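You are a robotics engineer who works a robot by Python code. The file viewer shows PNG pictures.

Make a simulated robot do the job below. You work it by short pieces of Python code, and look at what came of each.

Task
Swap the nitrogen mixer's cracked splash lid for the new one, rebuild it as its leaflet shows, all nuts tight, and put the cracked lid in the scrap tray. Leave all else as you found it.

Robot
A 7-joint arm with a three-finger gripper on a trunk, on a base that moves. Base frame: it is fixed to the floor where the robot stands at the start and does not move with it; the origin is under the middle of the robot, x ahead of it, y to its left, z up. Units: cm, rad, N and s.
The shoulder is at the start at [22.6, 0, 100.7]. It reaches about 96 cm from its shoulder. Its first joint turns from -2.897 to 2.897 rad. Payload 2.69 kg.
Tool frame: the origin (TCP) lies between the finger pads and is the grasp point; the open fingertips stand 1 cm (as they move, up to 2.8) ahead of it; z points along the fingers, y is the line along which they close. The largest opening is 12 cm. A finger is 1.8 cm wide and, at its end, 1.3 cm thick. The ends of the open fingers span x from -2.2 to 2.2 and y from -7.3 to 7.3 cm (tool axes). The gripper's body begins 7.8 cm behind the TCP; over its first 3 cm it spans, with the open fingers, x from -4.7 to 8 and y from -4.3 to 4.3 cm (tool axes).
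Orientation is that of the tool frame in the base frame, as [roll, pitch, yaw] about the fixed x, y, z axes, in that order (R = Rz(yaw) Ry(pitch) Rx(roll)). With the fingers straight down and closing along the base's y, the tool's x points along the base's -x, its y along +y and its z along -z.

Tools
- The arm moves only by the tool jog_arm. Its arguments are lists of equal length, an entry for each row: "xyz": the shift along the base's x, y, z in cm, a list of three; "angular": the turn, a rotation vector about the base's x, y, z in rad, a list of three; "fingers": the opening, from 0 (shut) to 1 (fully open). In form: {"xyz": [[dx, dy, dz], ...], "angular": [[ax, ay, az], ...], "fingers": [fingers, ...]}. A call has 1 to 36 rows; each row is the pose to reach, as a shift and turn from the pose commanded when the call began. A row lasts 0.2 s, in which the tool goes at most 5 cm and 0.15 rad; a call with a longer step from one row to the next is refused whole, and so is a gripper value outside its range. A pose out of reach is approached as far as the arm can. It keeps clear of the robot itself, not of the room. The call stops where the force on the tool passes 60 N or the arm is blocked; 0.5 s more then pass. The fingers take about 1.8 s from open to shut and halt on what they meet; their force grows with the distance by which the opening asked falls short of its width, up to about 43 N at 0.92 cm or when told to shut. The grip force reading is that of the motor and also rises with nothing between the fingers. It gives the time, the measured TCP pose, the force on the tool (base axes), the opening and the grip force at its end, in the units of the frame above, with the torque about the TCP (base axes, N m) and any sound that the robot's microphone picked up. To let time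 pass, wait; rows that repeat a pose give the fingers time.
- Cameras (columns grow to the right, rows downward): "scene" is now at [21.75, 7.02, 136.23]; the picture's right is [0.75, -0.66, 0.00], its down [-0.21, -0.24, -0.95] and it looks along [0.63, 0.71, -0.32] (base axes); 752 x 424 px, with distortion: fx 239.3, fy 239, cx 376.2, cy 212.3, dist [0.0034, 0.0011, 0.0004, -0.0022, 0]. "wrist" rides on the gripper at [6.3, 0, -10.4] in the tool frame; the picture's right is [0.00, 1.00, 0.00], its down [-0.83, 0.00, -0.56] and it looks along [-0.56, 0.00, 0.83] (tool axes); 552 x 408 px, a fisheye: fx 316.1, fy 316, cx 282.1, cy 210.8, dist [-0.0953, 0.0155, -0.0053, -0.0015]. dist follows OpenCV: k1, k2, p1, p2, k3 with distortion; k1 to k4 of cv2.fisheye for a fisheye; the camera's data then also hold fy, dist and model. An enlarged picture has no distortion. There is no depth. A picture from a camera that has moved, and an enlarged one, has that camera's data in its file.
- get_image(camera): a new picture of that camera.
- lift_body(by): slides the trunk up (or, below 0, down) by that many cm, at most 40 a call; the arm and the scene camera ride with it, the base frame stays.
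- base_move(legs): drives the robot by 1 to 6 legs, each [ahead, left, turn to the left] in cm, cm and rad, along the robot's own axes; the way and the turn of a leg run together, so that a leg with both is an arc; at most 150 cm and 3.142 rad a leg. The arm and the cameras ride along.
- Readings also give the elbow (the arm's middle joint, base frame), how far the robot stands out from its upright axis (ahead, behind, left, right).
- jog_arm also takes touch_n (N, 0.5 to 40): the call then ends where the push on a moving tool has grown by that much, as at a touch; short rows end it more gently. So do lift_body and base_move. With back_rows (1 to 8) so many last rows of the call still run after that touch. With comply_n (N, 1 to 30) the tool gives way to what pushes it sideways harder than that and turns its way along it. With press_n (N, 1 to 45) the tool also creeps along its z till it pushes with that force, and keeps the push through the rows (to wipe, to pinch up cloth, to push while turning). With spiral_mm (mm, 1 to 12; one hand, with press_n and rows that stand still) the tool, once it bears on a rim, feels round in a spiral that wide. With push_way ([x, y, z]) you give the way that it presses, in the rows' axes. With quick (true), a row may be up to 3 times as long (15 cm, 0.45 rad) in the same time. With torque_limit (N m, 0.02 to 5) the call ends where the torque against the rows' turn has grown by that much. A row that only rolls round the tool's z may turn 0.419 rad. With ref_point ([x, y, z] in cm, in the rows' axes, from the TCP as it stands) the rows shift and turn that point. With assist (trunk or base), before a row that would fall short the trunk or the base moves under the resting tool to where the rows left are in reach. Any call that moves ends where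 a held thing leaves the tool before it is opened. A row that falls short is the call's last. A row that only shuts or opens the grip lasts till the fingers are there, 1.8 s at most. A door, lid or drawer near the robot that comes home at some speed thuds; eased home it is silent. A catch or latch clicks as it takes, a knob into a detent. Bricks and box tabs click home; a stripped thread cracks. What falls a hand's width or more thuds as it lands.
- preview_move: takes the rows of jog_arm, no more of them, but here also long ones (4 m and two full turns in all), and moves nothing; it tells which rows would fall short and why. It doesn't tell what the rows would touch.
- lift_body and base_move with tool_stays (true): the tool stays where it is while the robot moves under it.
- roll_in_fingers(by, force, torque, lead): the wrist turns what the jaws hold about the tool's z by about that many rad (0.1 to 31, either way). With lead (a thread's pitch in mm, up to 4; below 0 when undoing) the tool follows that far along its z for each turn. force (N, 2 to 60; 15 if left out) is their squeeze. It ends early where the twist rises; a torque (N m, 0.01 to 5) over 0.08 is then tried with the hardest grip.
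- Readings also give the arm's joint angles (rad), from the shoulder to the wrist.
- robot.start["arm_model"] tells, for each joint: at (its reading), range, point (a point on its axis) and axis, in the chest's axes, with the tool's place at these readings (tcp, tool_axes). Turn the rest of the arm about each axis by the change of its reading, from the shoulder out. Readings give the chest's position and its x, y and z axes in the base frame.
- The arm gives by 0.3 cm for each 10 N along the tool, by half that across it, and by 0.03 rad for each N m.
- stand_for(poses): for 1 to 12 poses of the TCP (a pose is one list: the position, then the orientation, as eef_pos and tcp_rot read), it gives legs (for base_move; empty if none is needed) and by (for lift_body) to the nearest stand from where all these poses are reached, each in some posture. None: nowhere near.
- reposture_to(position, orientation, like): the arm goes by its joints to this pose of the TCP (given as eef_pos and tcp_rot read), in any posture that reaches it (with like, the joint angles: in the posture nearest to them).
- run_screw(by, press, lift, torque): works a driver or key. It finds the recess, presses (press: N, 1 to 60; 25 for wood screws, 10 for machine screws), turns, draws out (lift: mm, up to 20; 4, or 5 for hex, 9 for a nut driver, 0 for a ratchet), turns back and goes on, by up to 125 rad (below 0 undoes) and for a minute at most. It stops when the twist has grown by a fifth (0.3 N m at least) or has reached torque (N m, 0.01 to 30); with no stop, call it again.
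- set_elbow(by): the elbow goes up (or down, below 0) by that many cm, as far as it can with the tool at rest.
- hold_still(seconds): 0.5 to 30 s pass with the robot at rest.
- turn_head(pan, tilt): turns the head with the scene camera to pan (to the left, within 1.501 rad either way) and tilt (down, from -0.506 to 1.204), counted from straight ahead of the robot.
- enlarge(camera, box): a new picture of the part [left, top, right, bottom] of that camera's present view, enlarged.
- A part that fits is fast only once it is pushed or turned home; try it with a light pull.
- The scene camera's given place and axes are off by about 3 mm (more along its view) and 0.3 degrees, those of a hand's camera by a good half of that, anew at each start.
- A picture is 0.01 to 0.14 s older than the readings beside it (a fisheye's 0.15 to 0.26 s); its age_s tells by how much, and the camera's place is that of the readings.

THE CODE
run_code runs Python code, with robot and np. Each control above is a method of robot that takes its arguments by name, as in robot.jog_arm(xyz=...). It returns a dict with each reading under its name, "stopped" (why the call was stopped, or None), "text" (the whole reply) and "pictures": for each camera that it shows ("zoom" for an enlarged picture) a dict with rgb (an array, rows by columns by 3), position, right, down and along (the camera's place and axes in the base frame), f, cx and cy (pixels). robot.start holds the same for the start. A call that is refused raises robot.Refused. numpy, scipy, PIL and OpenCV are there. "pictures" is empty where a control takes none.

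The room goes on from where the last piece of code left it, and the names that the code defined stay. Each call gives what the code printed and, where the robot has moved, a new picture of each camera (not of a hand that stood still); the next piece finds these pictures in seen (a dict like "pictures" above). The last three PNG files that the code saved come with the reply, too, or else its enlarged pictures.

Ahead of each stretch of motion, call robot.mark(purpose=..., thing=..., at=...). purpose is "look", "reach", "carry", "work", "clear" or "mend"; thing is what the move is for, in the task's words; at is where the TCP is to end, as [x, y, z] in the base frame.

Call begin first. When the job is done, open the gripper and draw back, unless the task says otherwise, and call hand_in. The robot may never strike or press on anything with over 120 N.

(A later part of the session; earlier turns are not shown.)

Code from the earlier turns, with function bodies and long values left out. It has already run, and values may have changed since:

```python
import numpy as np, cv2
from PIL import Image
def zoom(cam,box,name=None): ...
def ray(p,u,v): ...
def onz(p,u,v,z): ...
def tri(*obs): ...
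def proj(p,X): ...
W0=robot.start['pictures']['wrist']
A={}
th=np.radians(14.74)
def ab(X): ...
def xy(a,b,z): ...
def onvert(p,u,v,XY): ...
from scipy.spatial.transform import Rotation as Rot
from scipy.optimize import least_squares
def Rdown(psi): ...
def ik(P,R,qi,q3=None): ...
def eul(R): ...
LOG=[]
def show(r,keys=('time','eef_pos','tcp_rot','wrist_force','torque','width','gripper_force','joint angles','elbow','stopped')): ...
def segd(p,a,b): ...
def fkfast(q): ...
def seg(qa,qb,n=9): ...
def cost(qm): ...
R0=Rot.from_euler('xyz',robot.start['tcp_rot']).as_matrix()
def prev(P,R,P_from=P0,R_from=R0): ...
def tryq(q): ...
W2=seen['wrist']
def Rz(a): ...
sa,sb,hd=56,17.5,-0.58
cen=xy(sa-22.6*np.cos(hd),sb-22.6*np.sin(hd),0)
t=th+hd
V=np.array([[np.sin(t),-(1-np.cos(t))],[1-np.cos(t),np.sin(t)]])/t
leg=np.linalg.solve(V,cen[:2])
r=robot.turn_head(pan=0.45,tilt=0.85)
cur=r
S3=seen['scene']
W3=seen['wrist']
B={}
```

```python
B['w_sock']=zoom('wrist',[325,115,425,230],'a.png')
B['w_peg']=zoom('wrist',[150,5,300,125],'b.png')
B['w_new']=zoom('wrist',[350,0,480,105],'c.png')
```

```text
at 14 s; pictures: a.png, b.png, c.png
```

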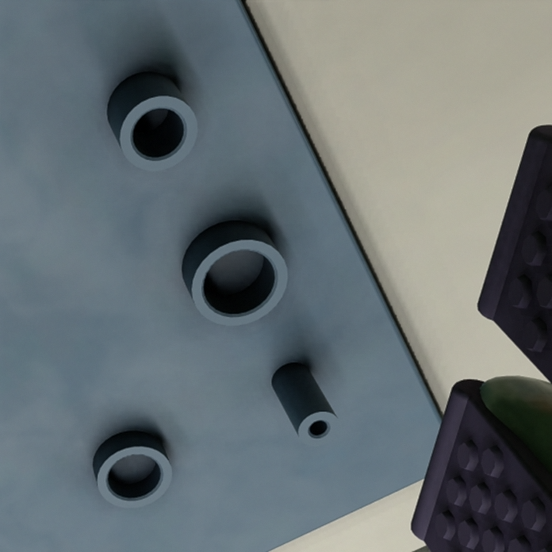

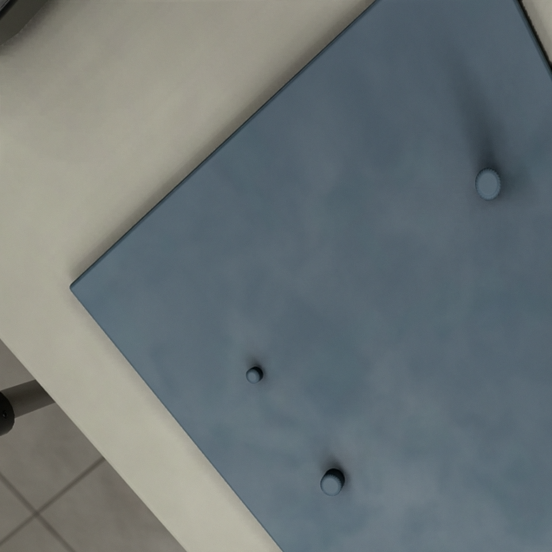

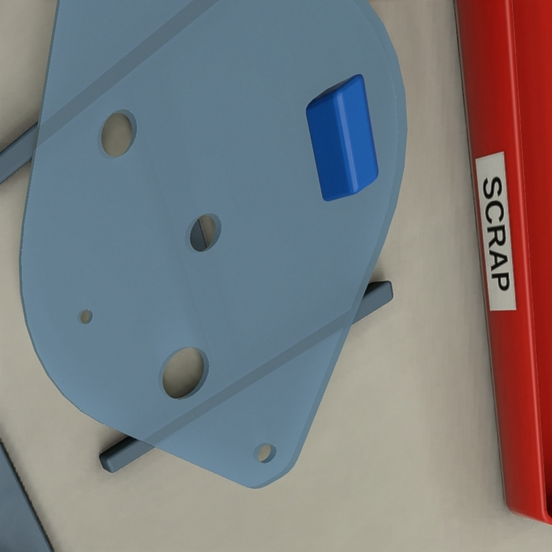

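```python
OBS=[]
def add(p,cam,grp,sig=1.5,**pts):
    for n,uv in pts.items(): OBS.append((p,cam,grp,n,np.array(uv,float),sig))
add(A['lid'],'s','A',nL=(67,118),nR=(647,299),therm=(258,280),tube=(451,126),fun=(171,122))
add(A['arm'],'s','A',nB=(425,35),nF=(369,82),knob=(303,131))
add(B['lid'],'s','B',nL=(70,191),nR=(660,123),therm=(369,299),tube=(495,107),fun=(201,192))
add(B['arm'],'s','B',nB=(366,37),nF=(359,108),knob=(353,195))
add(A['mat'],'s','A',peg1=(298,53),peg2=(261,260),peg3=(387,312),matFL=(99,274))
add(B['mat'],'s','B',peg1=(75,103),peg2=(149,367),peg3=(264,347),s1=(388,79),s2=(492,73),s3=(601,45),s4=(657,169))
add(A['mat3'],'s','A2',s1=(147,101),s2=(358,199),s3=(580,246))
add(A['w2'],'w','W2',s1=(260,257),s2=(227,368),s3=(228,453),s4=(114,467),peg1=(50,60))
add(A['new'],'s','A',hL=(73,93),hF=(202,163),hC=(341,181),hT=(339,262),hU=(481,261),hR=(654,286))
add(B['new'],'s','B',hL=(101,232),hF=(251,255),hC=(362,205),hT=(411,311),hU=(500,237),hR=(613,179))
add(B['w_sock'],'w','W3',s1=(158.5,133),s2=(239.5,282),s3=(318,428),s4=(134,477))
add(B['w_peg'],'w','W3',peg1=(488,184),peg2=(254,376),peg3=(331,484),matFL=(70,287))
add(B['w_new'],'w','W3',hF=(119,133),hC=(205.5,233),hT=(87,317),hU=(185.5,373),hR=(265,453))
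def corr(p,e,g=None):
    M=np.array([p['right'],p['down'],p['along']],float).T
    U,_,Vt=np.linalg.svd(M);M=U@Vt
    pos=np.array(p['position'],float)+M@e[:3];M=M@Rot.from_rotvec(e[3:]).as_matrix()
    if g is not None:
        pos=pos+g[:3];M=Rot.from_rotvec(g[3:]).as_matrix()@M
    q=dict(p);q['position']=pos;q['right'],q['down'],q['along']=M.T;return q
def bundle(verbose=True,odo=False):
    global ES,EW,PTS,GRP
    names=sorted({o[3] for o in OBS});grps=sorted({o[2] for o in OBS})
    names=[n for n in names if len({o[2] for o in OBS if o[3]==n})>1]
    obs=[o for o in OBS if o[3] in names]
    X0=np.array([tri(*[(o[0],*o[4]) for o in obs if o[3]==n])[0] for n in names])
    ng=len(grps)
    def unpack(x): return x[:6],x[6:12],x[12:12+6*ng].reshape(-1,6),x[12+6*ng:].reshape(-1,3)
    def f(x):
        es,ew,G,X=unpack(x);res=[];cache={}
        for p,cam,g,n,uv,sig in obs:
            if id(p) not in cache: cache[id(p)]=corr(p,es if cam=='s' else ew,G[grps.index(g)])
            res+=list((proj(cache[id(p)],X[names.index(n)])[0]-uv)/sig)
        res+=list(es/[.25,.25,.4,.005,.005,.005])+list(ew/[.15,.15,.22,.003,.003,.003])
        for i,g in enumerate(grps):
            k=8 if (odo and g in('A','A2','W2')) else 1
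            res+=list(G[i]/(k*np.array([.05,.05,.05,.001,.001,.001])))
        return res
    s=least_squares(f,np.r_[np.zeros(12+6*ng),X0.ravel()],x_scale='jac')
    ES,EW,G,X=unpack(s.x);PTS=dict(zip(names,X));GRP=dict(zip(grps,G))
    sd=np.sqrt(np.diag(np.linalg.inv(s.jac.T@s.jac)))
    if verbose:
        print('cost',2*s.cost,'n',len(obs))
        with np.printoptions(precision=4):
            print('ES',ES,sd[:6]);print('EW',EW,sd[6:12])
            for g in grps: print(g,GRP[g])
        for i,n in enumerate(names): print(n,ab(PTS[n]),sd[12+6*ng+3*i:][:3],np.array([np.linalg.norm(s.fun[2*j:2*j+2])*o[5] for j,o in enumerate(obs) if o[3]==n]))
bundle()
```

```text
cost 13405.336539243426 n 60
ES [-4.0721 -2.1765  0.718  -0.0444  0.0015 -0.0618] [0.1892 0.1695 0.1725 0.0023 0.0022 0.002 ]
EW [0.742  0.4834 0.4027 0.0862 0.0614 0.0458] [0.1214 0.1311 0.1594 0.0024 0.0023 0.0021]
A [-0.379  -0.374  -0.241  -0.0069  0.0211 -0.0097]
A2 [ 0.2299  0.364   0.176   0.0083 -0.0099  0.0114]
B [ 0.1876  0.0828  0.0516 -0.0099 -0.0059  0.0051]
W2 [-0.0308  0.3187  0.0973  0.0199 -0.0045 -0.0065]
W3 [-0.0077 -0.3915 -0.0839 -0.011  -0.0005  0.0061]
fun [83.   38.85 94.12] [0.2  0.27 0.3 ] [6.53 6.21]
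hC [113.47  -8.01  72.96] [0.25 0.19 0.31] [1.91 1.36 3.2 ]
hF [110.5   -1.27  72.8 ] [0.23 0.19 0.31] [3.14 3.38 5.54]
hL [112.9    5.69  72.02] [0.33 0.21 0.38] [3.15 2.77]
hR [113.11 -21.3   74.41] [0.26 0.19 0.29] [ 1.44 10.34 13.96]
hT [105.3   -7.94  74.08] [0.21 0.18 0.28] [1.02 4.41 4.57]
hU [109.75 -14.01  74.18] [0.23 0.18 0.29] [1.05 6.45 8.53]
knob [ 96.4   34.05 101.02] [0.34 0.31 0.33] [3.06 3.86]
matFL [72.91  7.63 72.48] [0.15 0.17 0.25] [7.4  5.88]
nB [115.21  35.57  99.05] [0.62 0.44 0.43] [1.44 2.03]
nF [106.05  34.92  99.76] [0.48 0.37 0.39] [1.39 1.87]
nL [85.5  46.05 90.45] [0.22 0.33 0.33] [15.22 13.79]
nR [86.35 18.72 92.59] [0.19 0.19 0.25] [ 7.86 10.3 ]
peg1 [92.86 -0.66 72.21] [0.16 0.17 0.25] [59.52 48.47 84.59 25.7 ]
peg2 [78.03 -0.48 74.82] [0.14 0.16 0.23] [ 5.11 11.2   9.92]
peg3 [78.26 -6.68 75.81] [0.14 0.15 0.23] [ 6.   11.87 10.68]
s1 [ 91.6  -16.73  84.59] [0.14 0.15 0.21] [31.74 17.61 32.49 20.17]
s2 [ 91.85 -23.43  83.62] [0.15 0.15 0.22] [22.1   5.28 23.68  4.64]
s3 [ 91.78 -28.95  85.51] [0.15 0.15 0.21] [16.73 11.94 14.25  6.51]
s4 [ 85.48 -29.04  82.7 ] [0.15 0.16 0.24] [19.8  10.61 10.79]
therm [78.6  31.77 91.87] [0.17 0.22 0.26] [0.71 0.76]
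tube [83.64 26.41 98.57] [0.19 0.21 0.25] [8.8  9.68]
at 14 s; pictures: none, as the robot has not moved
```

```python
OBS=[(o[0],o[1],o[2],'peg3',o[4],o[5]) if (o[2]=='W2' and o[3]=='peg1') else o for o in OBS]
bundle()
print();bundle(odo=True)
```

```text
cost 117.25437624943365 n 60
ES [-0.1797 -0.1184  0.1776  0.0001 -0.0067 -0.0082] [0.1772 0.1574 0.1752 0.0023 0.0022 0.002 ]
EW [ 0.0442 -0.1872 -0.8508  0.0031  0.0057 -0.0104] [0.1183 0.1311 0.1515 0.0025 0.0023 0.0021]
A [-0.0121 -0.0374 -0.0045 -0.0002  0.0007 -0.0002]
A2 [-0.0029 -0.0174 -0.001  -0.0003  0.0001 -0.0005]
B [ 0.0476  0.0386 -0.02    0.0003 -0.0009  0.0012]
W2 [-0.0949  0.1465 -0.0439  0.0025  0.0022  0.0015]
W3 [ 0.0623 -0.1303  0.0695 -0.0027 -0.0013 -0.0002]
fun [ 78.2   33.4  101.65] [0.18 0.24 0.26] [0.11 0.1 ]
hC [104.    -5.92  82.02] [0.19 0.16 0.26] [0.2  0.16 0.37]
hF [101.61  -0.27  82.01] [0.17 0.16 0.26] [0.78 0.54 0.88]
hL [103.76   5.77  81.94] [0.27 0.18 0.31] [0.1  0.09]
hR [104.31 -17.6   81.95] [0.19 0.16 0.25] [0.58 1.21 1.02]
hT [97.9  -6.06 81.95] [0.16 0.16 0.24] [0.47 0.59 0.73]
hU [101.51 -11.28  82.  ] [0.18 0.16 0.25] [1.4  0.96 0.72]
knob [ 87.38  28.12 108.7 ] [0.27 0.25 0.27] [0.45 0.52]
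matFL [70.01  7.36 80.32] [0.14 0.16 0.21] [0.29 0.23]
nB [101.14  28.68 108.38] [0.45 0.32 0.32] [0.43 0.55]
nF [ 94.6   28.51 108.29] [0.36 0.29 0.29] [0.2  0.25]
nL [80.84 39.79 98.66] [0.2  0.28 0.28] [1.07 0.9 ]
nR [81.27 16.35 98.9 ] [0.17 0.17 0.22] [0.7  0.87]
peg1 [87.47  0.77 84.59] [0.13 0.15 0.22] [0.21 0.16 0.21]
peg2 [74.78  0.43 81.3 ] [0.13 0.15 0.2 ] [1.04 0.78 1.07]
peg3 [74.98 -5.17 81.7 ] [0.12 0.14 0.2 ] [2.11 1.5  3.45 0.85]
s1 [ 88.01 -17.57  83.04] [0.13 0.14 0.21] [0.52 0.43 2.28 1.05]
s2 [ 88.21 -24.18  82.28] [0.14 0.14 0.21] [1.11 0.45 1.44 1.83]
s3 [ 88.32 -29.75  84.08] [0.14 0.15 0.21] [1.43 0.42 2.43 0.41]
s4 [ 81.72 -29.96  81.72] [0.14 0.16 0.24] [0.24 0.69 0.33]
therm [74.87 27.84 98.76] [0.15 0.2  0.23] [0.33 0.33]
tube [ 78.4   22.66 104.78] [0.17 0.19 0.22] [1.04 1.06]

cost 19.072976021507646 n 60
ES [-0.0429  0.0163  0.5881 -0.0021 -0.0018 -0.0008] [0.2037 0.197  0.2554 0.0035 0.003  0.0032]
EW [-0.0248  0.027  -0.2039  0.0004  0.0006 -0.0006] [0.1408 0.139  0.1817 0.0027 0.0027 0.0026]
A [-0.2901 -0.1975  0.0401  0.0006 -0.0002 -0.001 ]
A2 [-0.0842 -0.0333  0.0495 -0.0001  0.0002 -0.0026]
B [ 0.0105  0.0011 -0.0119  0.      0.0001  0.0001]
W2 [-0.3995  0.5648  0.0538  0.0092  0.0072  0.005 ]
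W3 [ 0.0016 -0.0063  0.0096 -0.0001 -0.0001  0.    ]
fun [ 78.16  32.96 101.48] [0.23 0.31 0.32] [0.26 0.22]
hC [103.44  -6.34  81.72] [0.29 0.19 0.41] [0.39 0.21 0.23]
hF [101.12  -0.7   81.73] [0.27 0.19 0.4 ] [0.55 0.65 0.4 ]
hL [103.27   5.31  81.7 ] [0.34 0.21 0.44] [0.2  0.17]
hR [103.63 -17.95  81.63] [0.32 0.22 0.41] [0.78 1.4  0.67]
hT [97.37 -6.42 81.67] [0.25 0.19 0.39] [0.53 0.5  1.09]
hU [100.92 -11.64  81.7 ] [0.28 0.2  0.4 ] [1.01 0.84 0.2 ]
knob [ 87.18  27.59 108.49] [0.31 0.31 0.31] [0.04 0.05]
matFL [69.78  7.2  80.1 ] [0.2  0.19 0.36] [0.65 0.51]
nB [100.76  28.   108.15] [0.49 0.38 0.36] [0.07 0.09]
nF [ 94.31  27.9  108.08] [0.4  0.34 0.34] [0.57 0.7 ]
nL [80.83 39.29 98.52] [0.24 0.37 0.35] [0.15 0.12]
nR [81.11 16.   98.63] [0.21 0.2  0.29] [0.3  0.37]
peg1 [87.07  0.47 84.34] [0.19 0.18 0.34] [0.39 0.22 0.27]
peg2 [74.45  0.25 81.07] [0.18 0.18 0.35] [0.61 0.61 0.63]
peg3 [74.56 -5.28 81.51] [0.18 0.19 0.35] [0.68 0.86 0.59 0.03]
s1 [ 87.4  -17.73  82.82] [0.21 0.22 0.36] [0.44 0.01 0.19 0.34]
s2 [ 87.53 -24.3   82.05] [0.22 0.25 0.37] [1.   0.53 0.61 1.03]
s3 [ 87.58 -29.83  83.83] [0.23 0.27 0.36] [1.24 0.47 0.87 0.59]
s4 [ 81.01 -29.98  81.5 ] [0.21 0.29 0.38] [0.04 0.78 0.34]
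therm [74.83 27.49 98.57] [0.21 0.25 0.31] [0.28 0.27]
tube [ 78.31  22.29 104.54] [0.22 0.23 0.28] [0.48 0.49]
at 14 s; pictures: none, as the robot has not moved
```

```python
th=np.radians(14.74)+0.015
ea=np.array([np.cos(th),np.sin(th),0]);eb=np.array([-np.sin(th),np.cos(th),0])
RT=Rz(th)
for n in PTS: print(n,ab(PTS[n]))
def Rtool(psi): return Rdown(th+psi)
ST={'r':cur}
def meas(r=None):
    r=r or ST['r'];return np.array(r['eef_pos'],float),Rot.from_euler('xyz',r['tcp_rot']).as_matrix()
def sync():
    ST['P'],ST['R']=meas()
sync();ST['f']=1.0
def psi_of(R): 
    x=RT.T@R[:,0];return float(np.arctan2(-x[1],-x[0]))
ST['psi']=psi_of(ST['R'])
def brief(r,tag=''):
    P,R=meas(r);z=RT.T@R[:,2]
    print(tag,f"t={r['time']} abz={ab(P)} psi={psi_of(R):.3f} lean=({z[0]:.3f},{z[1]:.3f}) F={RT.T@np.array(r['wrist_force'])} T={RT.T@np.array(r['torque'])} w={r['width']} g={r['gripper_force']} q={np.array(r['joint angles'])} el={ab(r['elbow'])} chz={r['chest position'][2]}")
    std=('time','eef_pos','tcp_rot','wrist_force','torque','width','gripper_force','joint angles','elbow','trunk travel','robot x','stands out','chest pos','chest axes','head pan')
    ex=[l for l in r['text'].split('\n') if not l.startswith(std)]
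    if ex or r['stopped']: print('    >>',r['stopped'],ex)
def rows_for(wps,v=4.0,w=0.14,f=None,rnd=2.5,ease=True):
    # wps: list of (abz, psi or None or matrix); corners rounded; returns absolute poses
    P=[ST['P']];Rs=[ST['R']]
    for p,ps in wps:
        P.append(xy(*p));Rs.append(Rs[-1] if ps is None else (ps if np.ndim(ps)==2 else Rtool(ps)))
    dense=[]
    for i in range(len(P)-1):
        rv=Rot.from_matrix(Rs[i+1]@Rs[i].T).as_rotvec()
        n=max(1,int(np.ceil(max(np.linalg.norm(P[i+1]-P[i])/0.1,np.linalg.norm(rv)/0.004))))
        for s in np.arange(1,n+1)/n: dense.append((P[i]+s*(P[i+1]-P[i]),i,s,rv))
    D=np.array([P[0]]+[d[0] for d in dense])
    k=int(rnd/0.1)
    if k>0 and len(wps)>1:
        Ds=D.copy()
        for j in range(len(D)):
            m=min(k,j//2,(len(D)-1-j)//2);Ds[j]=D[j-m:j+m+1].mean(0)
        D=Ds
    RR=[Rs[0]]+[Rot.from_rotvec(d[3]*d[2]).as_matrix()@Rs[d[1]] for d in dense]
    dl=np.linalg.norm(np.diff(D,axis=0),axis=1);L=np.r_[0,np.cumsum(dl)]
    da=np.array([np.linalg.norm(Rot.from_matrix(RR[j+1]@RR[j].T).as_rotvec()) for j in range(len(D)-1)])
    mid=(L[1:]+L[:-1])/2
    vv=np.minimum(v,0.8+0.55*np.minimum(mid*1.5,L[-1]-mid)) if ease else np.full(len(mid),v)
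    tt=np.r_[0,np.cumsum(np.maximum(dl/vv,da/w))]
    n=max(1,int(np.ceil(tt[-1]-1e-6)))
    idx=[min(len(D)-1,int(np.searchsorted(tt,tt[-1]*j/n-1e-9))) for j in range(1,n+1)]
    return [D[j] for j in idx],[RR[j] for j in idx]
def send(Ps,Rs,fs,tag='',prev=False,**kw):
    xyz=[[float(x) for x in p-ST['P']] for p in Ps];ang=[[float(x) for x in Rot.from_matrix(R@ST['R'].T).as_rotvec()] for R in Rs]
    fs=[float(x) for x in fs]
    if prev: 
        t=robot.preview_move(xyz=xyz,angular=ang,fingers=fs)['text'];print(tag,len(xyz),'rows:',t);return t
    r=robot.jog_arm(xyz=xyz,angular=ang,fingers=fs,**kw)
    ST['r']=r;ST['f']=fs[-1];ST['P']=Ps[-1].copy();ST['R']=Rs[-1].copy()
    LOG.append(r['text'])
    if r['stopped'] or any(k in kw for k in('press_n','comply_n')) or 'out of reach' in r['text']: sync()
    brief(r,tag);return r
def go(*wps,f=None,v=4.0,w=0.14,rnd=2.5,tag='',prev=False,hold=0,ease=True,**kw):
    Ps,Rs=rows_for(wps,v,w,rnd=rnd,ease=ease)
    Ps+= [Ps[-1]]*hold;Rs+=[Rs[-1]]*hold
    fs=[ST['f'] if f is None else f]*len(Ps)
    return send(Ps,Rs,fs,tag,prev,**kw)
def mark(purpose,thing,p): robot.mark(purpose=purpose,thing=thing,at=[round(float(x),2) for x in xy(*p)])
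brief(cur)
go(((78,22,114.5),0),f=0.4,prev=True)
go(((81.4,26.4,114),0),f=0.4,prev=True)
go(((81.4,26.4,116),0),f=0.4,prev=True)
```

```text
fun [ 78.65  31.78 101.48]
hC [103.33  -7.89  81.72]
hF [101.1   -2.21  81.73]
hL [103.34   3.76  81.7 ]
hR [103.35 -19.5   81.63]
hT [97.26 -7.88 81.67]
hU [100.73 -13.15  81.7 ]
knob [ 87.59  26.28 108.49]
matFL [69.88  6.16 80.1 ]
nB [101.17  26.48 108.15]
nF [ 94.72  26.48 108.08]
nL [81.41 38.07 98.52]
nR [81.34 14.78 98.63]
peg1 [87.07 -0.84 84.34]
peg2 [74.45 -0.86 81.07]
peg3 [74.47 -6.4  81.51]
s1 [ 87.13 -19.04  82.82]
s2 [ 87.15 -25.61  82.05]
s3 [ 87.13 -31.14  83.83]
s4 [ 80.56 -31.19  81.5 ]
therm [75.23 26.36 98.57]
tube [ 78.63  21.11 104.54]
 t=14.2 abz=[ 83.1   -6.98 111.85] psi=-2.157 lean=(0.002,0.001) F=[ 0.42  0.4  -0.1 ] T=[ 0.02  0.05 -0.01] w=11.99 g=0.0 q=[ 1.21  2.03 -0.92  1.8  -0.91  2.01 -0.66] el=[ 52.39 -14.22 118.09] chz=100.44
 17 rows: every row is in reach
 17 rows: every row is in reach
 17 rows: every row is in reach
at 14 s; pictures: scene, wrist
```

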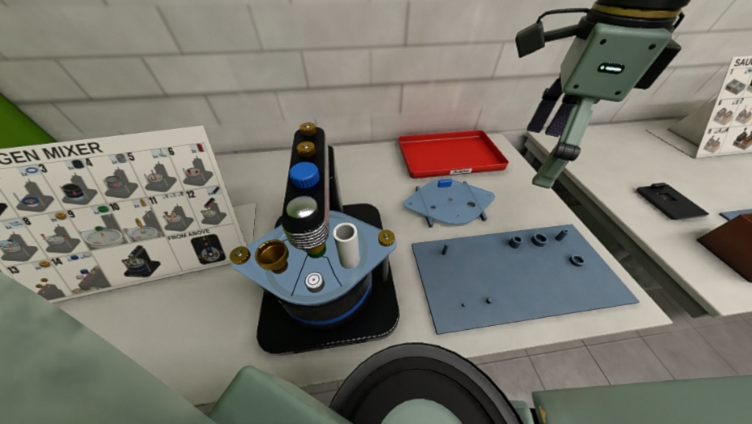

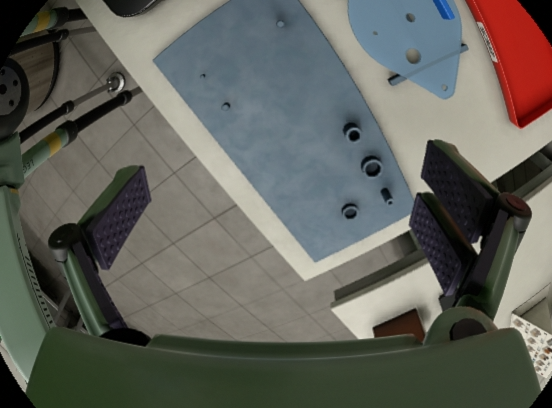

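```python
def look(cam='wrist'):
    return robot.get_image(camera=cam)['pictures'][cam]
def zat(cam,X,half,name=None,ref=None):
    p=ref or look(cam);u,v=proj(p,xy(*X))[0];H,Wd=p['rgb'].shape[:2]
    hw=half*(752/421 if cam=='scene' else 1)
    u=np.clip(u,hw,Wd-hw);v=np.clip(v,half,H-half)
    return zoom(cam,[u-hw,v-half,u+hw,v+half],name)
mark('reach','silver dome cap',(81.4,26.4,114.5))
r=go(((81.8,17,114),-0.6),f=0.4,tag='en route')
C={}
C['w']=look();C['w_top']=zat('wrist',(94,26.4,108),80,'a.png');C['w_lid']=zat('wrist',(80,19,100),80,'b.png')
```

```text
en route t=17.2 abz=[ 81.77  16.73 114.19] psi=-0.599 lean=(0.003,-0.000) F=[ 0.67  0.54 -0.1 ] T=[-0.01  0.03  0.  ] w=4.74 g=0.1 q=[ 0.68  2.08 -0.69  1.99 -0.66  2.   -1.37] el=[ 67.36 -11.57 120.17] chz=100.24
    >> None ["joints allow a turn about the tool's z of: [4.363, -1.571]"]
at 17 s; pictures: scene, wrist, a.png, b.png
```

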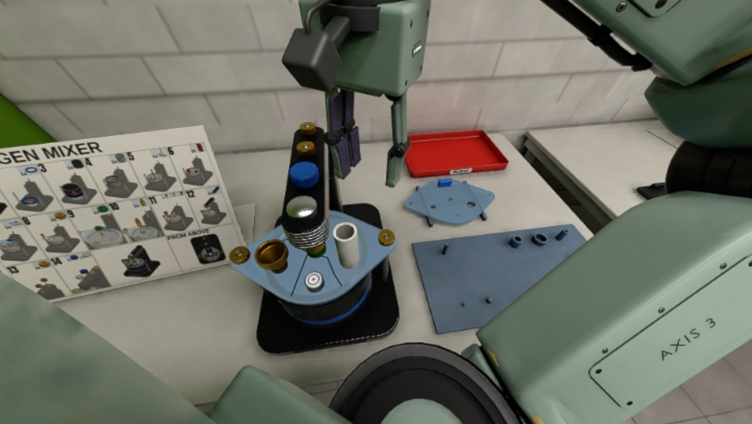

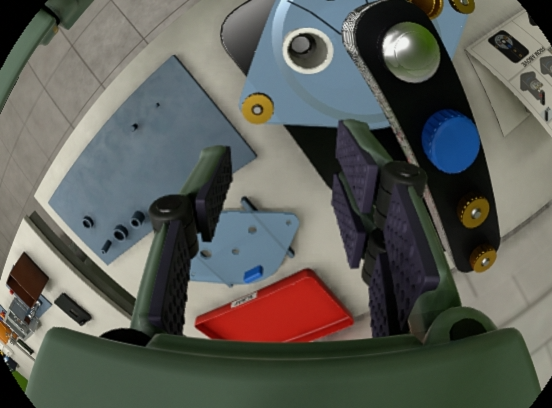

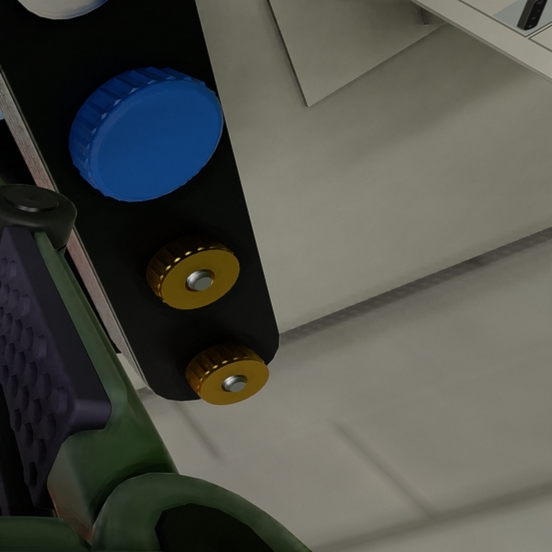

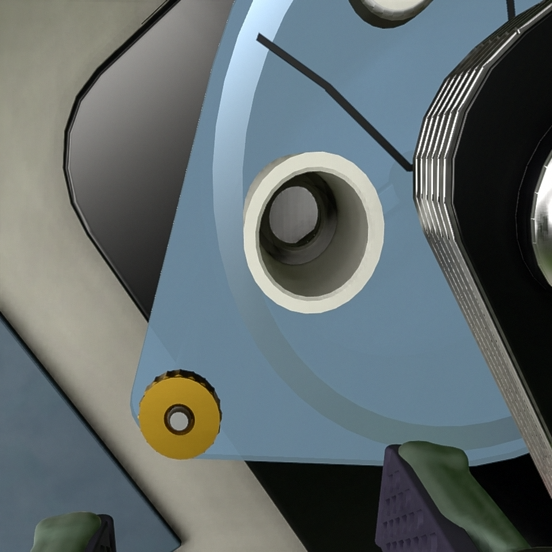

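```python
rr=robot.get_image(camera='wrist');print(rr['text'],list(rr.keys()))
print(ab(seen['wrist']['position']),ab(C['w']['position']),ab(C['w_top']['position']),ab(C['w_lid']['position']))
C['w_sock']=zoom('wrist',[70,90,190,270],'a.png')
C['w_new']=zoom('wrist',[200,200,310,300],'b.png')
C['s_f']=zoom('scene',[315,110,430,200],'c.png')
```

```text
taken ['stopped', 'text', 'taken', 'pictures']
[ 76.48  20.42 124.58] [ 76.48  20.42 124.58] [ 76.48  20.42 124.58] [ 76.48  20.42 124.58]
at 17 s; pictures: a.png, b.png, c.png
```

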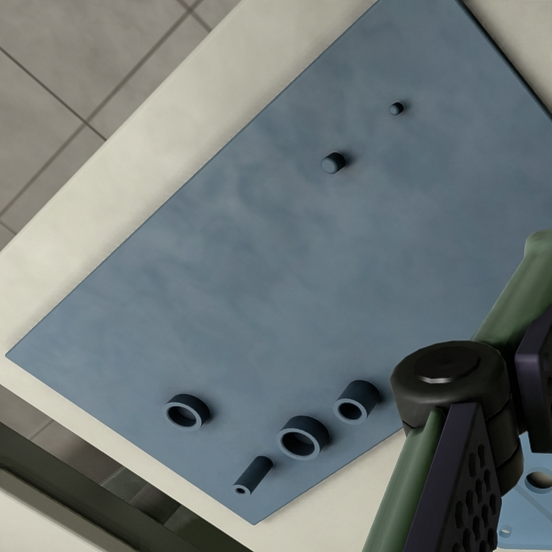

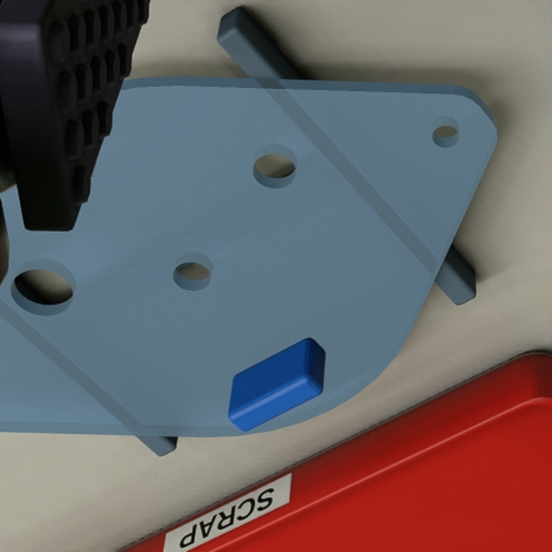

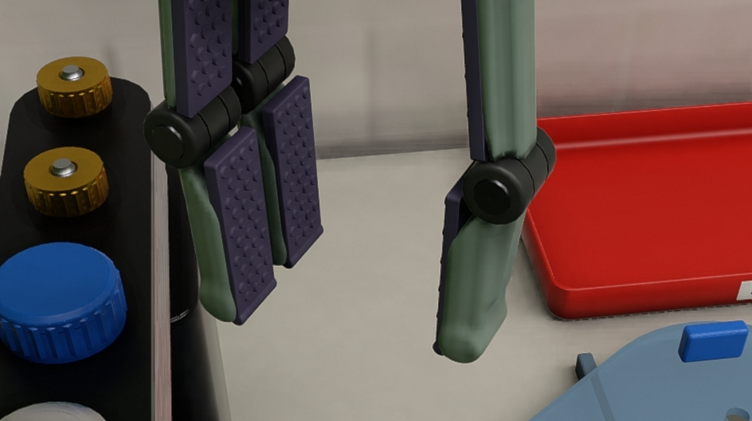

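```python
add(C['w_top'],'w','C',nF=(202,281),nB=(236,384),knob=(156,141))
add(C['w_lid'],'w','C',nR=(178,421),tube=(316,232))
add(C['w_sock'],'w','C',peg2=(394,109),peg3=(328,164),s1=(350,411),s2=(300,444),s3=(241,490),s4=(182,415))
add(C['w_new'],'w','C',hL=(446,134),hF=(274,168),hC=(192,273),hU=(43,289))
add(C['s_f'],'s','Cs',nB=(71,71),nF=(62,165))
bundle(odo=True)
C['w_f']=zoom('wrist',[170,100,400,290],'a.png')
Pm,Rm=meas()
def totool(X): return Rm.T@(X-Pm)
pw=corr(C['w'],EW);ps=corr(C['s_f'],ES)
print('cam in tool',totool(C['w']['position']),Rm.T@np.array([C['w']['right'],C['w']['down'],C['w']['along']]).T)
```

```text
cost 40.899327891313305 n 77
ES [ 0.0317  0.0176  0.511  -0.0045 -0.0015 -0.0026] [0.1343 0.1497 0.1938 0.0025 0.0024 0.0025]
EW [-0.0392  0.0254 -0.1791 -0.003  -0.0008 -0.0005] [0.1134 0.1101 0.1616 0.002  0.002  0.0023]
A [-0.2868 -0.2387  0.1995  0.002   0.0016  0.0004]
A2 [-0.0871  0.0004  0.0415  0.001   0.0007 -0.0019]
B [ 0.0139  0.0012 -0.0036  0.      0.      0.0002]
C [ 0.0035 -0.      0.0083 -0.     -0.0004 -0.0011]
Cs [-0.005  -0.0032 -0.0095 -0.0001  0.0002  0.    ]
W2 [-0.4319  0.5983  0.0986  0.0095  0.0067  0.0062]
W3 [ 0.0002 -0.0035 -0.0005 -0.      0.0001  0.001 ]
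fun [ 78.49  31.7  101.5 ] [0.16 0.22 0.27] [0.38 0.33]
hC [103.13  -7.93  81.75] [0.25 0.12 0.35] [0.38 0.35 0.71 0.58]
hF [100.88  -2.27  81.78] [0.22 0.1  0.34] [0.47 0.95 0.67 1.25]
hL [103.06   3.71  81.79] [0.25 0.12 0.37] [0.34 0.67 0.41]
hR [103.17 -19.54  81.68] [0.28 0.16 0.36] [0.67 1.4  0.76]
hT [97.1  -7.94 81.7 ] [0.21 0.11 0.34] [0.63 0.65 1.29]
hU [100.56 -13.2   81.73] [0.24 0.13 0.35] [1.3  0.77 0.1  0.46]
knob [ 87.52  26.26 108.45] [0.17 0.19 0.25] [0.16 0.88 0.58]
matFL [69.74  6.06 80.12] [0.09 0.09 0.32] [0.87 0.67]
nB [100.98  26.44 108.15] [0.39 0.28 0.32] [0.14 0.3  0.58 0.25]
nF [ 94.4   26.41 108.15] [0.27 0.23 0.28] [1.21 0.38 0.84 0.47]
nL [81.23 37.99 98.53] [0.18 0.28 0.3 ] [0.05 0.04]
nR [81.2  14.67 98.69] [0.1  0.1  0.24] [1.56 0.8  2.17]
peg1 [86.93 -0.92 84.36] [0.13 0.09 0.31] [0.31 0.11 0.26]
peg2 [74.3  -0.97 81.14] [0.09 0.08 0.31] [0.56 0.89 0.9  1.18]
peg3 [74.31 -6.5  81.61] [0.09 0.1  0.31] [0.54 1.11 0.66 1.14 1.69]
s1 [ 86.99 -19.11  82.87] [0.17 0.16 0.33] [0.55 0.12 0.24 0.48 0.78]
s2 [ 87.04 -25.67  82.09] [0.18 0.19 0.33] [1.5  0.6  0.57 1.07 2.55]
s3 [ 87.01 -31.19  83.89] [0.2  0.22 0.32] [1.28 0.49 0.88 0.67 1.49]
s4 [ 80.44 -31.26  81.56] [0.17 0.24 0.34] [0.59 0.77 0.7  1.62]
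therm [75.07 26.28 98.6 ] [0.13 0.17 0.27] [0.23 0.22]
tube [ 78.5   21.05 104.56] [0.09 0.12 0.22] [0.15 0.97 0.63]
cam in tool [  6.42   0.08 -10.41] [[ 0.   -0.83 -0.55]
 [ 1.    0.    0.  ]
 [ 0.   -0.55  0.83]]
at 17 s; pictures: a.png
```

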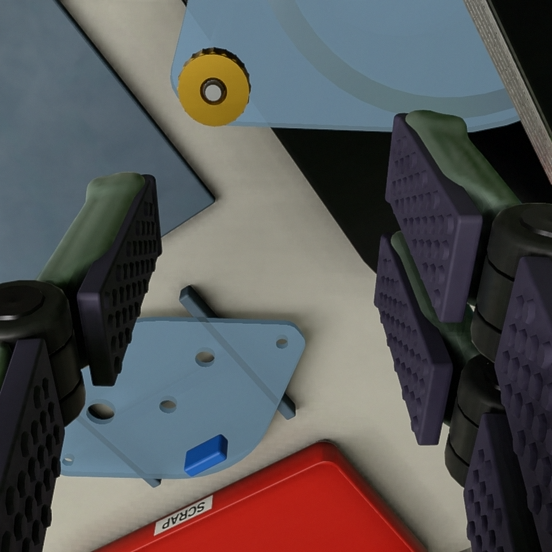

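```python
def toolcam(p):
    # the picture's camera in nominal tool axes
    M=np.array([p['right'],p['down'],p['along']],float).T
    q=dict(p);q['position']=np.array([6.3,0,-10.4]);a=np.arctan2(0.555,0.832)
    q['right']=np.array([0,1.,0]);q['down']=np.array([-np.cos(a),0,-np.sin(a)]);q['along']=np.array([-np.sin(a),0,np.cos(a)]);return q
with np.printoptions(precision=4): print(R0.T@np.array([W0['right'],W0['down'],W0['along']]).T)
def onplane(p,u,v,ax,val):
    o,d=ray(p,u,v);return o+d*(val-o[ax])/d[ax]
pt=toolcam(C['w_f'])
for uv,x,y in [((156,176),0.9,-2.37),((161,252),-0.9,-2.37),((396,115),2.2,2.37),((386,197),0.4,2.37),((381,237),-0.4,2.37),((375,303),-2.2,2.37)]:
    print(onplane(pt,*uv,0,x),onplane(pt,*uv,1,y))
ps=corr(C['s_f'],ES)
for uv,wuv in [((241,324),(396,115)),((276,286),(386,197)),((289,268),(381,237)),((323,231),(375,303))]:
    X,e=tri((ps,*uv),(corr(C['w_f'],EW),*wuv));print(totool(X),e)
```

```text
[[ 0.0025 -0.8319 -0.555 ]
 [ 1.      0.0021  0.0014]
 [ 0.     -0.555   0.8319]]
[ 0.9  -2.36  3.04] [ 0.87 -2.37  3.1 ]
[-0.9  -2.41  3.02] [-0.78 -2.37  2.8 ]
[2.2  2.56 3.  ] [2.5  2.37 2.02]
[0.4  2.55 3.09] [0.81 2.37 2.16]
[-0.4   2.47  2.78] [-0.13  2.37  2.25]
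[-2.2   2.52  2.92] [-1.71  2.37  2.15]
[2.46 2.65 2.75] [0.09, 0.09]
[0.72 2.62 2.74] [0.08, 0.08]
[-0.17  2.65  2.74] [0.15, 0.15]
[-1.9   2.61  2.66] [0.08, 0.08]
at 17 s; pictures: none, as the robot has not moved
```

```python
r=go(((81.2,26.35,113.5),0),tag='above dome',hold=1)
D={}
D['w']=look();D['dome']=zat('wrist',(81.2,26.35,107.5),70,'a.png');D['top']=zat('wrist',(94,26.4,108),70,'b.png');D['s']=zat('scene',(81.2,26.35,108),40,'c.png')
```

```text
above dome t=18.9 abz=[ 81.11  26.27 113.59] psi=-0.004 lean=(0.004,-0.001) F=[-0.36  0.2   0.  ] T=[0.02 0.04 0.  ] w=4.74 g=0.1 q=[ 0.34  2.1  -0.73  1.98 -0.68  1.96 -1.66] el=[ 75.86  -5.4  120.88] chz=100.29
    >> None ["joints allow a turn about the tool's z of: [4.712, -1.396]"]
at 19 s; pictures: scene, wrist, a.png, b.png, c.png
```

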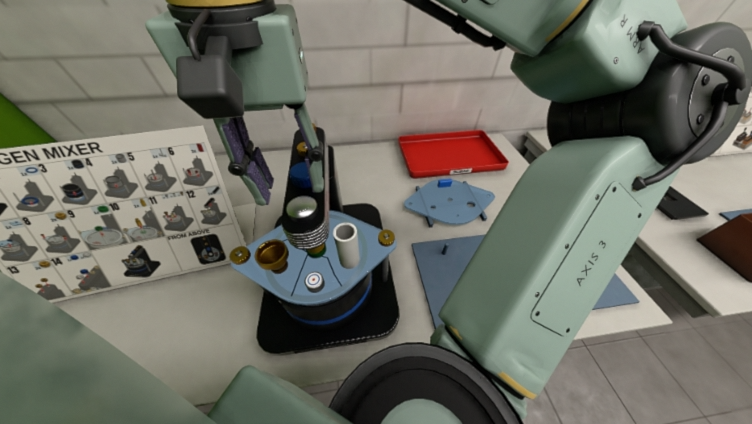

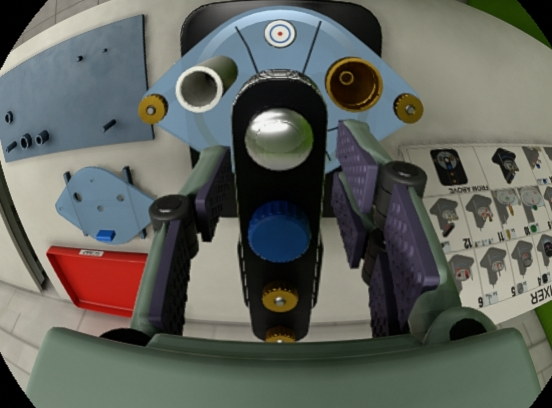

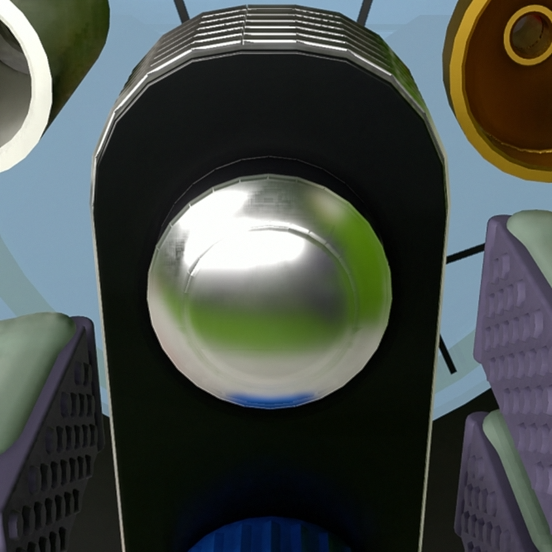

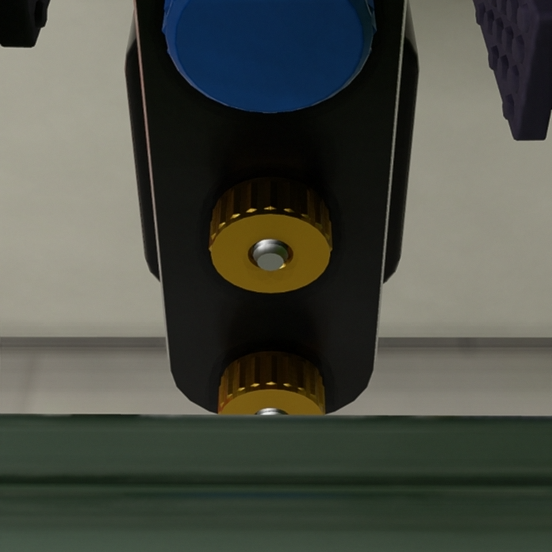

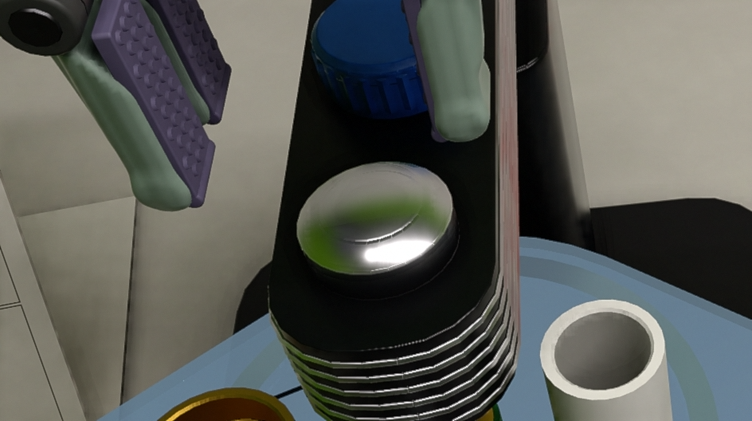

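```python
D['l']=zoom('wrist',[125,10,305,140],'a.png');D['r']=zoom('wrist',[255,10,435,140],'b.png');D['k']=zoom('wrist',[220,190,340,330],'c.png')
```

```text
at 19 s; pictures: a.png, b.png, c.png
```

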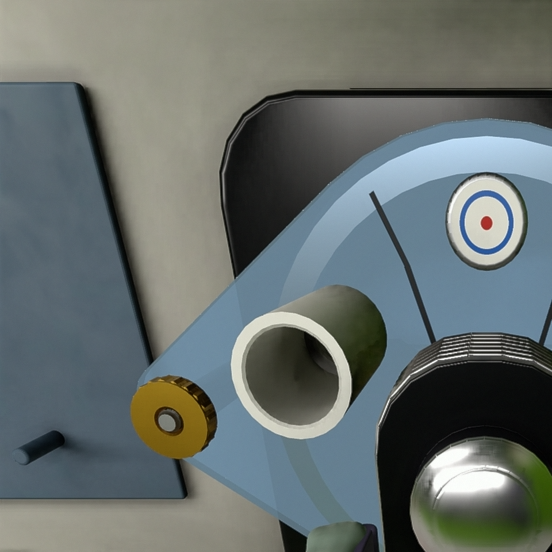

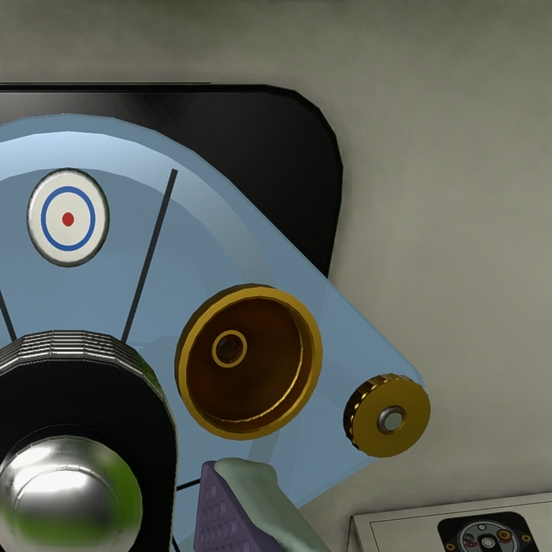

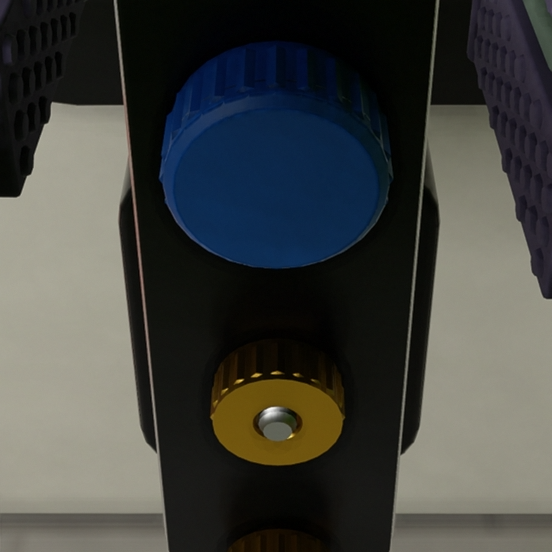

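```python
add(D['l'],'w','D',nR=(167,421),tube=(291,374),therm=(486.5,222.5),peg1=(21,456))
add(D['r'],'w','D',fun=(251,363),nL=(393,420))
add(D['k'],'w','D',nF=(278,430),knob=(277,189))
bundle(odo=True)
def cc(p,cam,g=None): return corr(p,ES if cam=='s' else EW,GRP.get(g) if g else None)
def circ(p,uvs,z):
    P=np.array([ab(onz(p,u,v,z))[:2] for u,v in uvs]);Am=np.c_[2*P,np.ones(len(P))];s=np.linalg.lstsq(Am,(P**2).sum(1),rcond=None)[0]
    r=np.sqrt(s[2]+s[0]**2+s[1]**2);return np.array([s[0],s[1],z,2*r,np.std(np.linalg.norm(P-s[:2],axis=1))])
def overlay(p,circles,name,lines=(),scale=1):
    im=np.ascontiguousarray(p['rgb']).copy()
    if scale!=1: im=cv2.resize(im,None,fx=scale,fy=scale,interpolation=cv2.INTER_CUBIC)
    for c in circles:
        t=np.linspace(0,2*np.pi,37);uv=(proj(p,[xy(c[0]+c[3]/2*np.cos(s),c[1]+c[3]/2*np.sin(s),c[2]) for s in t])+0.5)*scale-0.5
        for q in uv: cv2.circle(im,(int(round(q[0]*8)),int(round(q[1]*8))),8,(255,0,255),-1,cv2.LINE_AA,3)
    for L in lines:
        L=np.array(L,float)
        for i in range(len(L)-1):
            for q in (proj(p,[xy(*(L[i]+(L[i+1]-L[i])*s)) for s in np.linspace(0,1,15)])+0.5)*scale-0.5: cv2.circle(im,(int(round(q[0]*8)),int(round(q[1]*8))),8,(255,0,0),-1,cv2.LINE_AA,3)
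    Image.fromarray(im).save(name)
pd=cc(D['dome'],'w','D');psd=cc(D['s'],'s')
for z in (106.6,107,107.4,107.8):
    print('dome rim',circ(pd,[(147,293),(392,293),(270,175),(270,409),(185,210),(355,210),(183,376),(357,376)],z),circ(psd,[(297,232),(454,205),(385,162),(365,275),(325,181),(425,254)],z))
pa=cc(B['arm'],'s','B')
for z in (106,106.4,106.8):
    print('arm edge w',ab(onz(pd,96,205,z)),ab(onz(pd,445,205,z)),ab(onz(pd,270,52,z)),'s',ab(onz(psd,272,285,z)),ab(onz(psd,497,200,z)),ab(onz(psd,380,348,z)))
```

```text
cost 63.722050561376385 n 85
ES [ 0.1121 -0.0582  0.5187 -0.005  -0.0019 -0.0011] [0.1096 0.1404 0.1755 0.0024 0.0022 0.0023]
EW [-0.0604  0.065  -0.0995 -0.0021 -0.0002 -0.0001] [0.0981 0.1056 0.154  0.0019 0.0019 0.0022]
A [-0.326  -0.3207  0.0871  0.0033 -0.      0.0003]
A2 [-0.0812 -0.0045  0.0459  0.0011  0.0005 -0.0021]
B [ 0.016   0.0032 -0.001   0.0001  0.0001  0.0002]
C [ 0.0057 -0.02    0.0677 -0.0002 -0.0003 -0.0019]
Cs [-0.0023 -0.0073 -0.0094 -0.0001  0.0001 -0.    ]
D [-0.0041  0.0188 -0.0705  0.0002  0.0001  0.0008]
W2 [-0.4189  0.6155  0.0955  0.01    0.0069  0.0057]
W3 [-0.0023  0.0008  0.0097 -0.      0.0001  0.001 ]
fun [ 78.77  31.79 101.35] [0.09 0.14 0.22] [1.22 2.35 1.21]
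hC [103.1   -7.96  81.79] [0.22 0.11 0.33] [0.31 0.35 0.65 0.5 ]
hF [100.85  -2.31  81.82] [0.2  0.09 0.32] [0.4  1.02 0.4  0.98]
hL [103.04   3.68  81.84] [0.23 0.1  0.34] [0.29 0.63 0.36]
hR [103.14 -19.56  81.7 ] [0.25 0.15 0.34] [0.65 1.31 0.7 ]
hT [97.07 -7.97 81.74] [0.19 0.11 0.32] [0.58 0.66 1.27]
hU [100.53 -13.22  81.75] [0.22 0.13 0.33] [1.36 0.73 0.18 0.49]
knob [ 87.72  26.23 108.42] [0.13 0.13 0.21] [0.46 1.72 2.68 1.84]
matFL [69.76  6.02 80.16] [0.08 0.07 0.3 ] [0.6  0.46]
nB [100.92  26.33 108.24] [0.33 0.22 0.28] [0.25 0.23 0.74 0.43]
nF [ 94.33  26.28 108.28] [0.19 0.15 0.23] [1.3  0.89 1.23 0.59 0.98]
nL [81.16 37.83 98.7 ] [0.1  0.18 0.24] [0.73 1.41 0.92]
nR [81.22 14.61 98.71] [0.08 0.07 0.22] [1.25 0.81 2.24 0.91]
peg1 [86.88 -0.95 84.42] [0.11 0.08 0.28] [0.33 0.58 0.8  1.67]
peg2 [74.31 -1.   81.16] [0.07 0.08 0.29] [0.59 0.92 0.79 1.11]
peg3 [74.31 -6.52 81.63] [0.08 0.1  0.29] [0.55 1.11 0.6  1.05 1.61]
s1 [ 86.98 -19.12  82.88] [0.15 0.16 0.31] [0.62 0.15 0.28 0.56 0.93]
s2 [ 87.02 -25.69  82.08] [0.17 0.19 0.31] [1.58 0.6  0.57 1.12 2.63]
s3 [ 86.99 -31.2   83.88] [0.18 0.21 0.3 ] [1.4  0.48 0.89 0.59 1.58]
s4 [ 80.43 -31.27  81.54] [0.16 0.23 0.32] [0.69 0.82 0.61 1.62]
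therm [75.14 26.22 98.62] [0.08 0.11 0.23] [0.14 0.69 0.75]
tube [ 78.51  20.98 104.61] [0.08 0.09 0.21] [0.46 1.2  1.31 1.59]
dome rim [ 81.6   26.2  106.6    4.04   0.01] [ 82.16  26.52 106.6    4.03   0.02]
dome rim [ 81.45  26.21 107.     3.95   0.01] [ 81.78  26.4  107.     3.97   0.02]
dome rim [ 81.29  26.21 107.4    3.86   0.01] [ 81.39  26.29 107.4    3.9    0.02]
dome rim [ 81.14  26.21 107.8    3.76   0.01] [ 81.01  26.17 107.8    3.83   0.02]
arm edge w [ 80.22  23.37 106.  ] [ 80.21  29.06 106.  ] [ 77.91  26.21 106.  ] s [ 80.67  29.16 106.  ] [ 82.88  23.47 106.  ] [ 78.25  26.3  106.  ]
arm edge w [ 80.1   23.43 106.4 ] [ 80.09  29.   106.4 ] [ 77.84  26.21 106.4 ] s [ 80.31  29.01 106.4 ] [ 82.49  23.41 106.4 ] [ 77.94  26.19 106.4 ]
arm edge w [ 79.98  23.5  106.8 ] [ 79.97  28.94 106.8 ] [ 77.77  26.22 106.8 ] s [ 79.96  28.85 106.8 ] [ 82.1   23.34 106.8 ] [ 77.63  26.08 106.8 ]
at 19 s; pictures: none, as the robot has not moved
```

```python
with np.printoptions(precision=4):
    for p in (S3,C['s_f'],D['s']): print(p['position'],p['along'])
    Pm,Rm=meas();print(Rm.T@(D['w']['position']-Pm), Rm.T@np.array([D['w']['right'],D['w']['down'],D['w']['along']]).T)
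CAMT=np.array([6.3,0,-10.4]);_a=np.arctan2(0.555,0.8319)
CAMR=np.array([[0,1.,0],[-np.cos(_a),0,-np.sin(_a)],[-np.sin(_a),0,np.cos(_a)]]).T
def campose(p):
    M=np.array([p['right'],p['down'],p['along']],float).T;U,_,Vt=np.linalg.svd(M);R=(U@Vt)@CAMR.T
    return np.array(p['position'])-R@CAMT,R
for p in (W0,W2,W3,C['w'],D['w']):
    P_,R_=campose(p);print(ab(P_),psi_of(R_),RT.T@R_[:,2])
print(ab(robot.start['eef_pos']))
```

```text
[ 51.    34.57 131.24] [ 0.6542  0.0871 -0.7513]
[ 51.    34.57 131.18] [ 0.6541  0.0871 -0.7514]
[ 51.    34.57 131.24] [ 0.6541  0.0871 -0.7514]
[  6.2969   0.0998 -10.5653] [[ 0.0057 -0.8327 -0.5538]
 [ 1.0001  0.0048  0.003 ]
 [ 0.0001 -0.5538  0.8326]]
[ 33.13 -35.46  99.98] -0.2691724145120145 [-0. -0. -1.]
[ 54.48 -20.44 112.08] -1.8378031733880542 [-0.  0. -1.]
[ 83.19  -7.04 112.02] -2.1519504069048536 [-0.  0. -1.]
[ 81.72  16.88 114.19] -0.5949785772568921 [ 0. -0. -1.]
[ 81.1   26.4  113.75] 0.002015686734641956 [ 0. -0. -1.]
[ 33.05 -35.51 100.1 ]
at 19 s; pictures: none, as the robot has not moved
```

```python
def sync():
    p=look();ST['img']=p;ST['P'],ST['R']=campose(p)
def here(): return ab(ST['P'])
def brief(r,tag=''):
    P,R=ST['P'],ST['R'];z=RT.T@R[:,2]
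    print(tag,f"t={r['time']} abz={ab(P)} psi={psi_of(R):.3f} lean=({z[0]:.3f},{z[1]:.3f}) F={RT.T@np.array(r['wrist_force'])} T={RT.T@np.array(r['torque'])} w={r['width']} g={r['gripper_force']} q7={r['joint angles'][6]:.2f} el={ab(r['elbow']).round(0)}")
    std=('time','eef_pos','tcp_rot','wrist_force','torque','width','gripper_force','joint angles','elbow','trunk travel','robot x','stands out','chest pos','chest axes','head pan','joints allow')
    ex=[l for l in r['text'].split('\n') if not l.startswith(std)]
    if ex or r['stopped']: print('    >>',r['stopped'],ex)
def after(r,tag=''):
    ST['r']=r;LOG.append(r['text']);sync();brief(r,tag);return r
def send(Ps,Rs,fs,tag='',prev=False,**kw):
    xyz=[[float(x) for x in p-ST['P']] for p in Ps];ang=[[float(x) for x in Rot.from_matrix(R@ST['R'].T).as_rotvec()] for R in Rs]
    fs=[float(x) for x in fs]
    if prev: 
        t=robot.preview_move(xyz=xyz,angular=ang,fingers=fs)['text'];print(tag,len(xyz),'rows:',t);return t
    r=robot.jog_arm(xyz=xyz,angular=ang,fingers=fs,**kw);ST['f']=fs[-1]
    return after(r,tag)
def rel(ds,f=None,tag='',ang=None,**kw):
    # rows as shifts in table axes from the commanded pose
    n=len(ds);fs=[ST['f'] if f is None else f]*n if np.ndim(f)==0 else list(f)
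    r=robot.jog_arm(xyz=[[float(x) for x in RT@np.array(d,float)] for d in ds],angular=[[float(x) for x in RT@np.array(a,float)] for a in (ang or [[0,0,0]]*n)],fingers=[float(x) for x in fs],**kw)
    ST['f']=fs[-1];return after(r,tag)
def fw(w): return float(np.clip(w/12.0,0,1))
def touch(a,b,z0,z1,psi=None,n=3.0,step=0.12,back=None,tag='touch',f=None):
    # to (a,b,z0) at 2.5 cm/s, then slowly on to z1
    P0=ST['P'];R=ST['R'] if psi is None else Rtool(psi);T0=xy(a,b,z0)
    k=max(1,int(np.ceil(np.linalg.norm(T0-P0)/0.5)));Ps=[];Rs=[]
    rv=Rot.from_matrix(R@ST['R'].T).as_rotvec()
    for i in range(1,k+1):
        s=i/k;s2=min(1,2*s);p=P0+(T0-P0)*np.array([s2,s2,s]);Ps.append(p);Rs.append(Rot.from_rotvec(rv*s2).as_matrix()@ST['R'])
    m=max(1,int(np.ceil(abs(z1-z0)/step)))
    for i in range(1,m+1): Ps.append(xy(a,b,z0+(z1-z0)*i/m));Rs.append(R)
    return send(Ps,Rs,[ST['f'] if f is None else f]*len(Ps),tag,touch_n=n)
sync()
mark('reach','silver dome cap',(81.2,26.22,109.4))
r=touch(81.2,26.22,110.0,108.8,psi=0)
zat('wrist',(81.2,26.22,107.5),110,'a.png');zat('scene',(81.2,26.35,108),40,'b.png');
```

```text
touch t=22.3 abz=[ 81.24  26.13 109.42] psi=-0.000 lean=(0.005,0.000) F=[-0.19 -0.67  0.4 ] T=[-0.01 -0.03 -0.01] w=4.74 g=0.0 q7=-1.63 el=[ 77.  -7. 119.]
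    >> stopped in row 15: the force on the tool changed by as much as was asked; the commanded pose now lies on the row's line, as far along as the tool got ["stopped in row 15: the force on the tool changed by as much as was asked; the commanded pose now lies on the row's line, as far along as the tool got"]
at 22 s; pictures: scene, wrist, a.png, b.png
```

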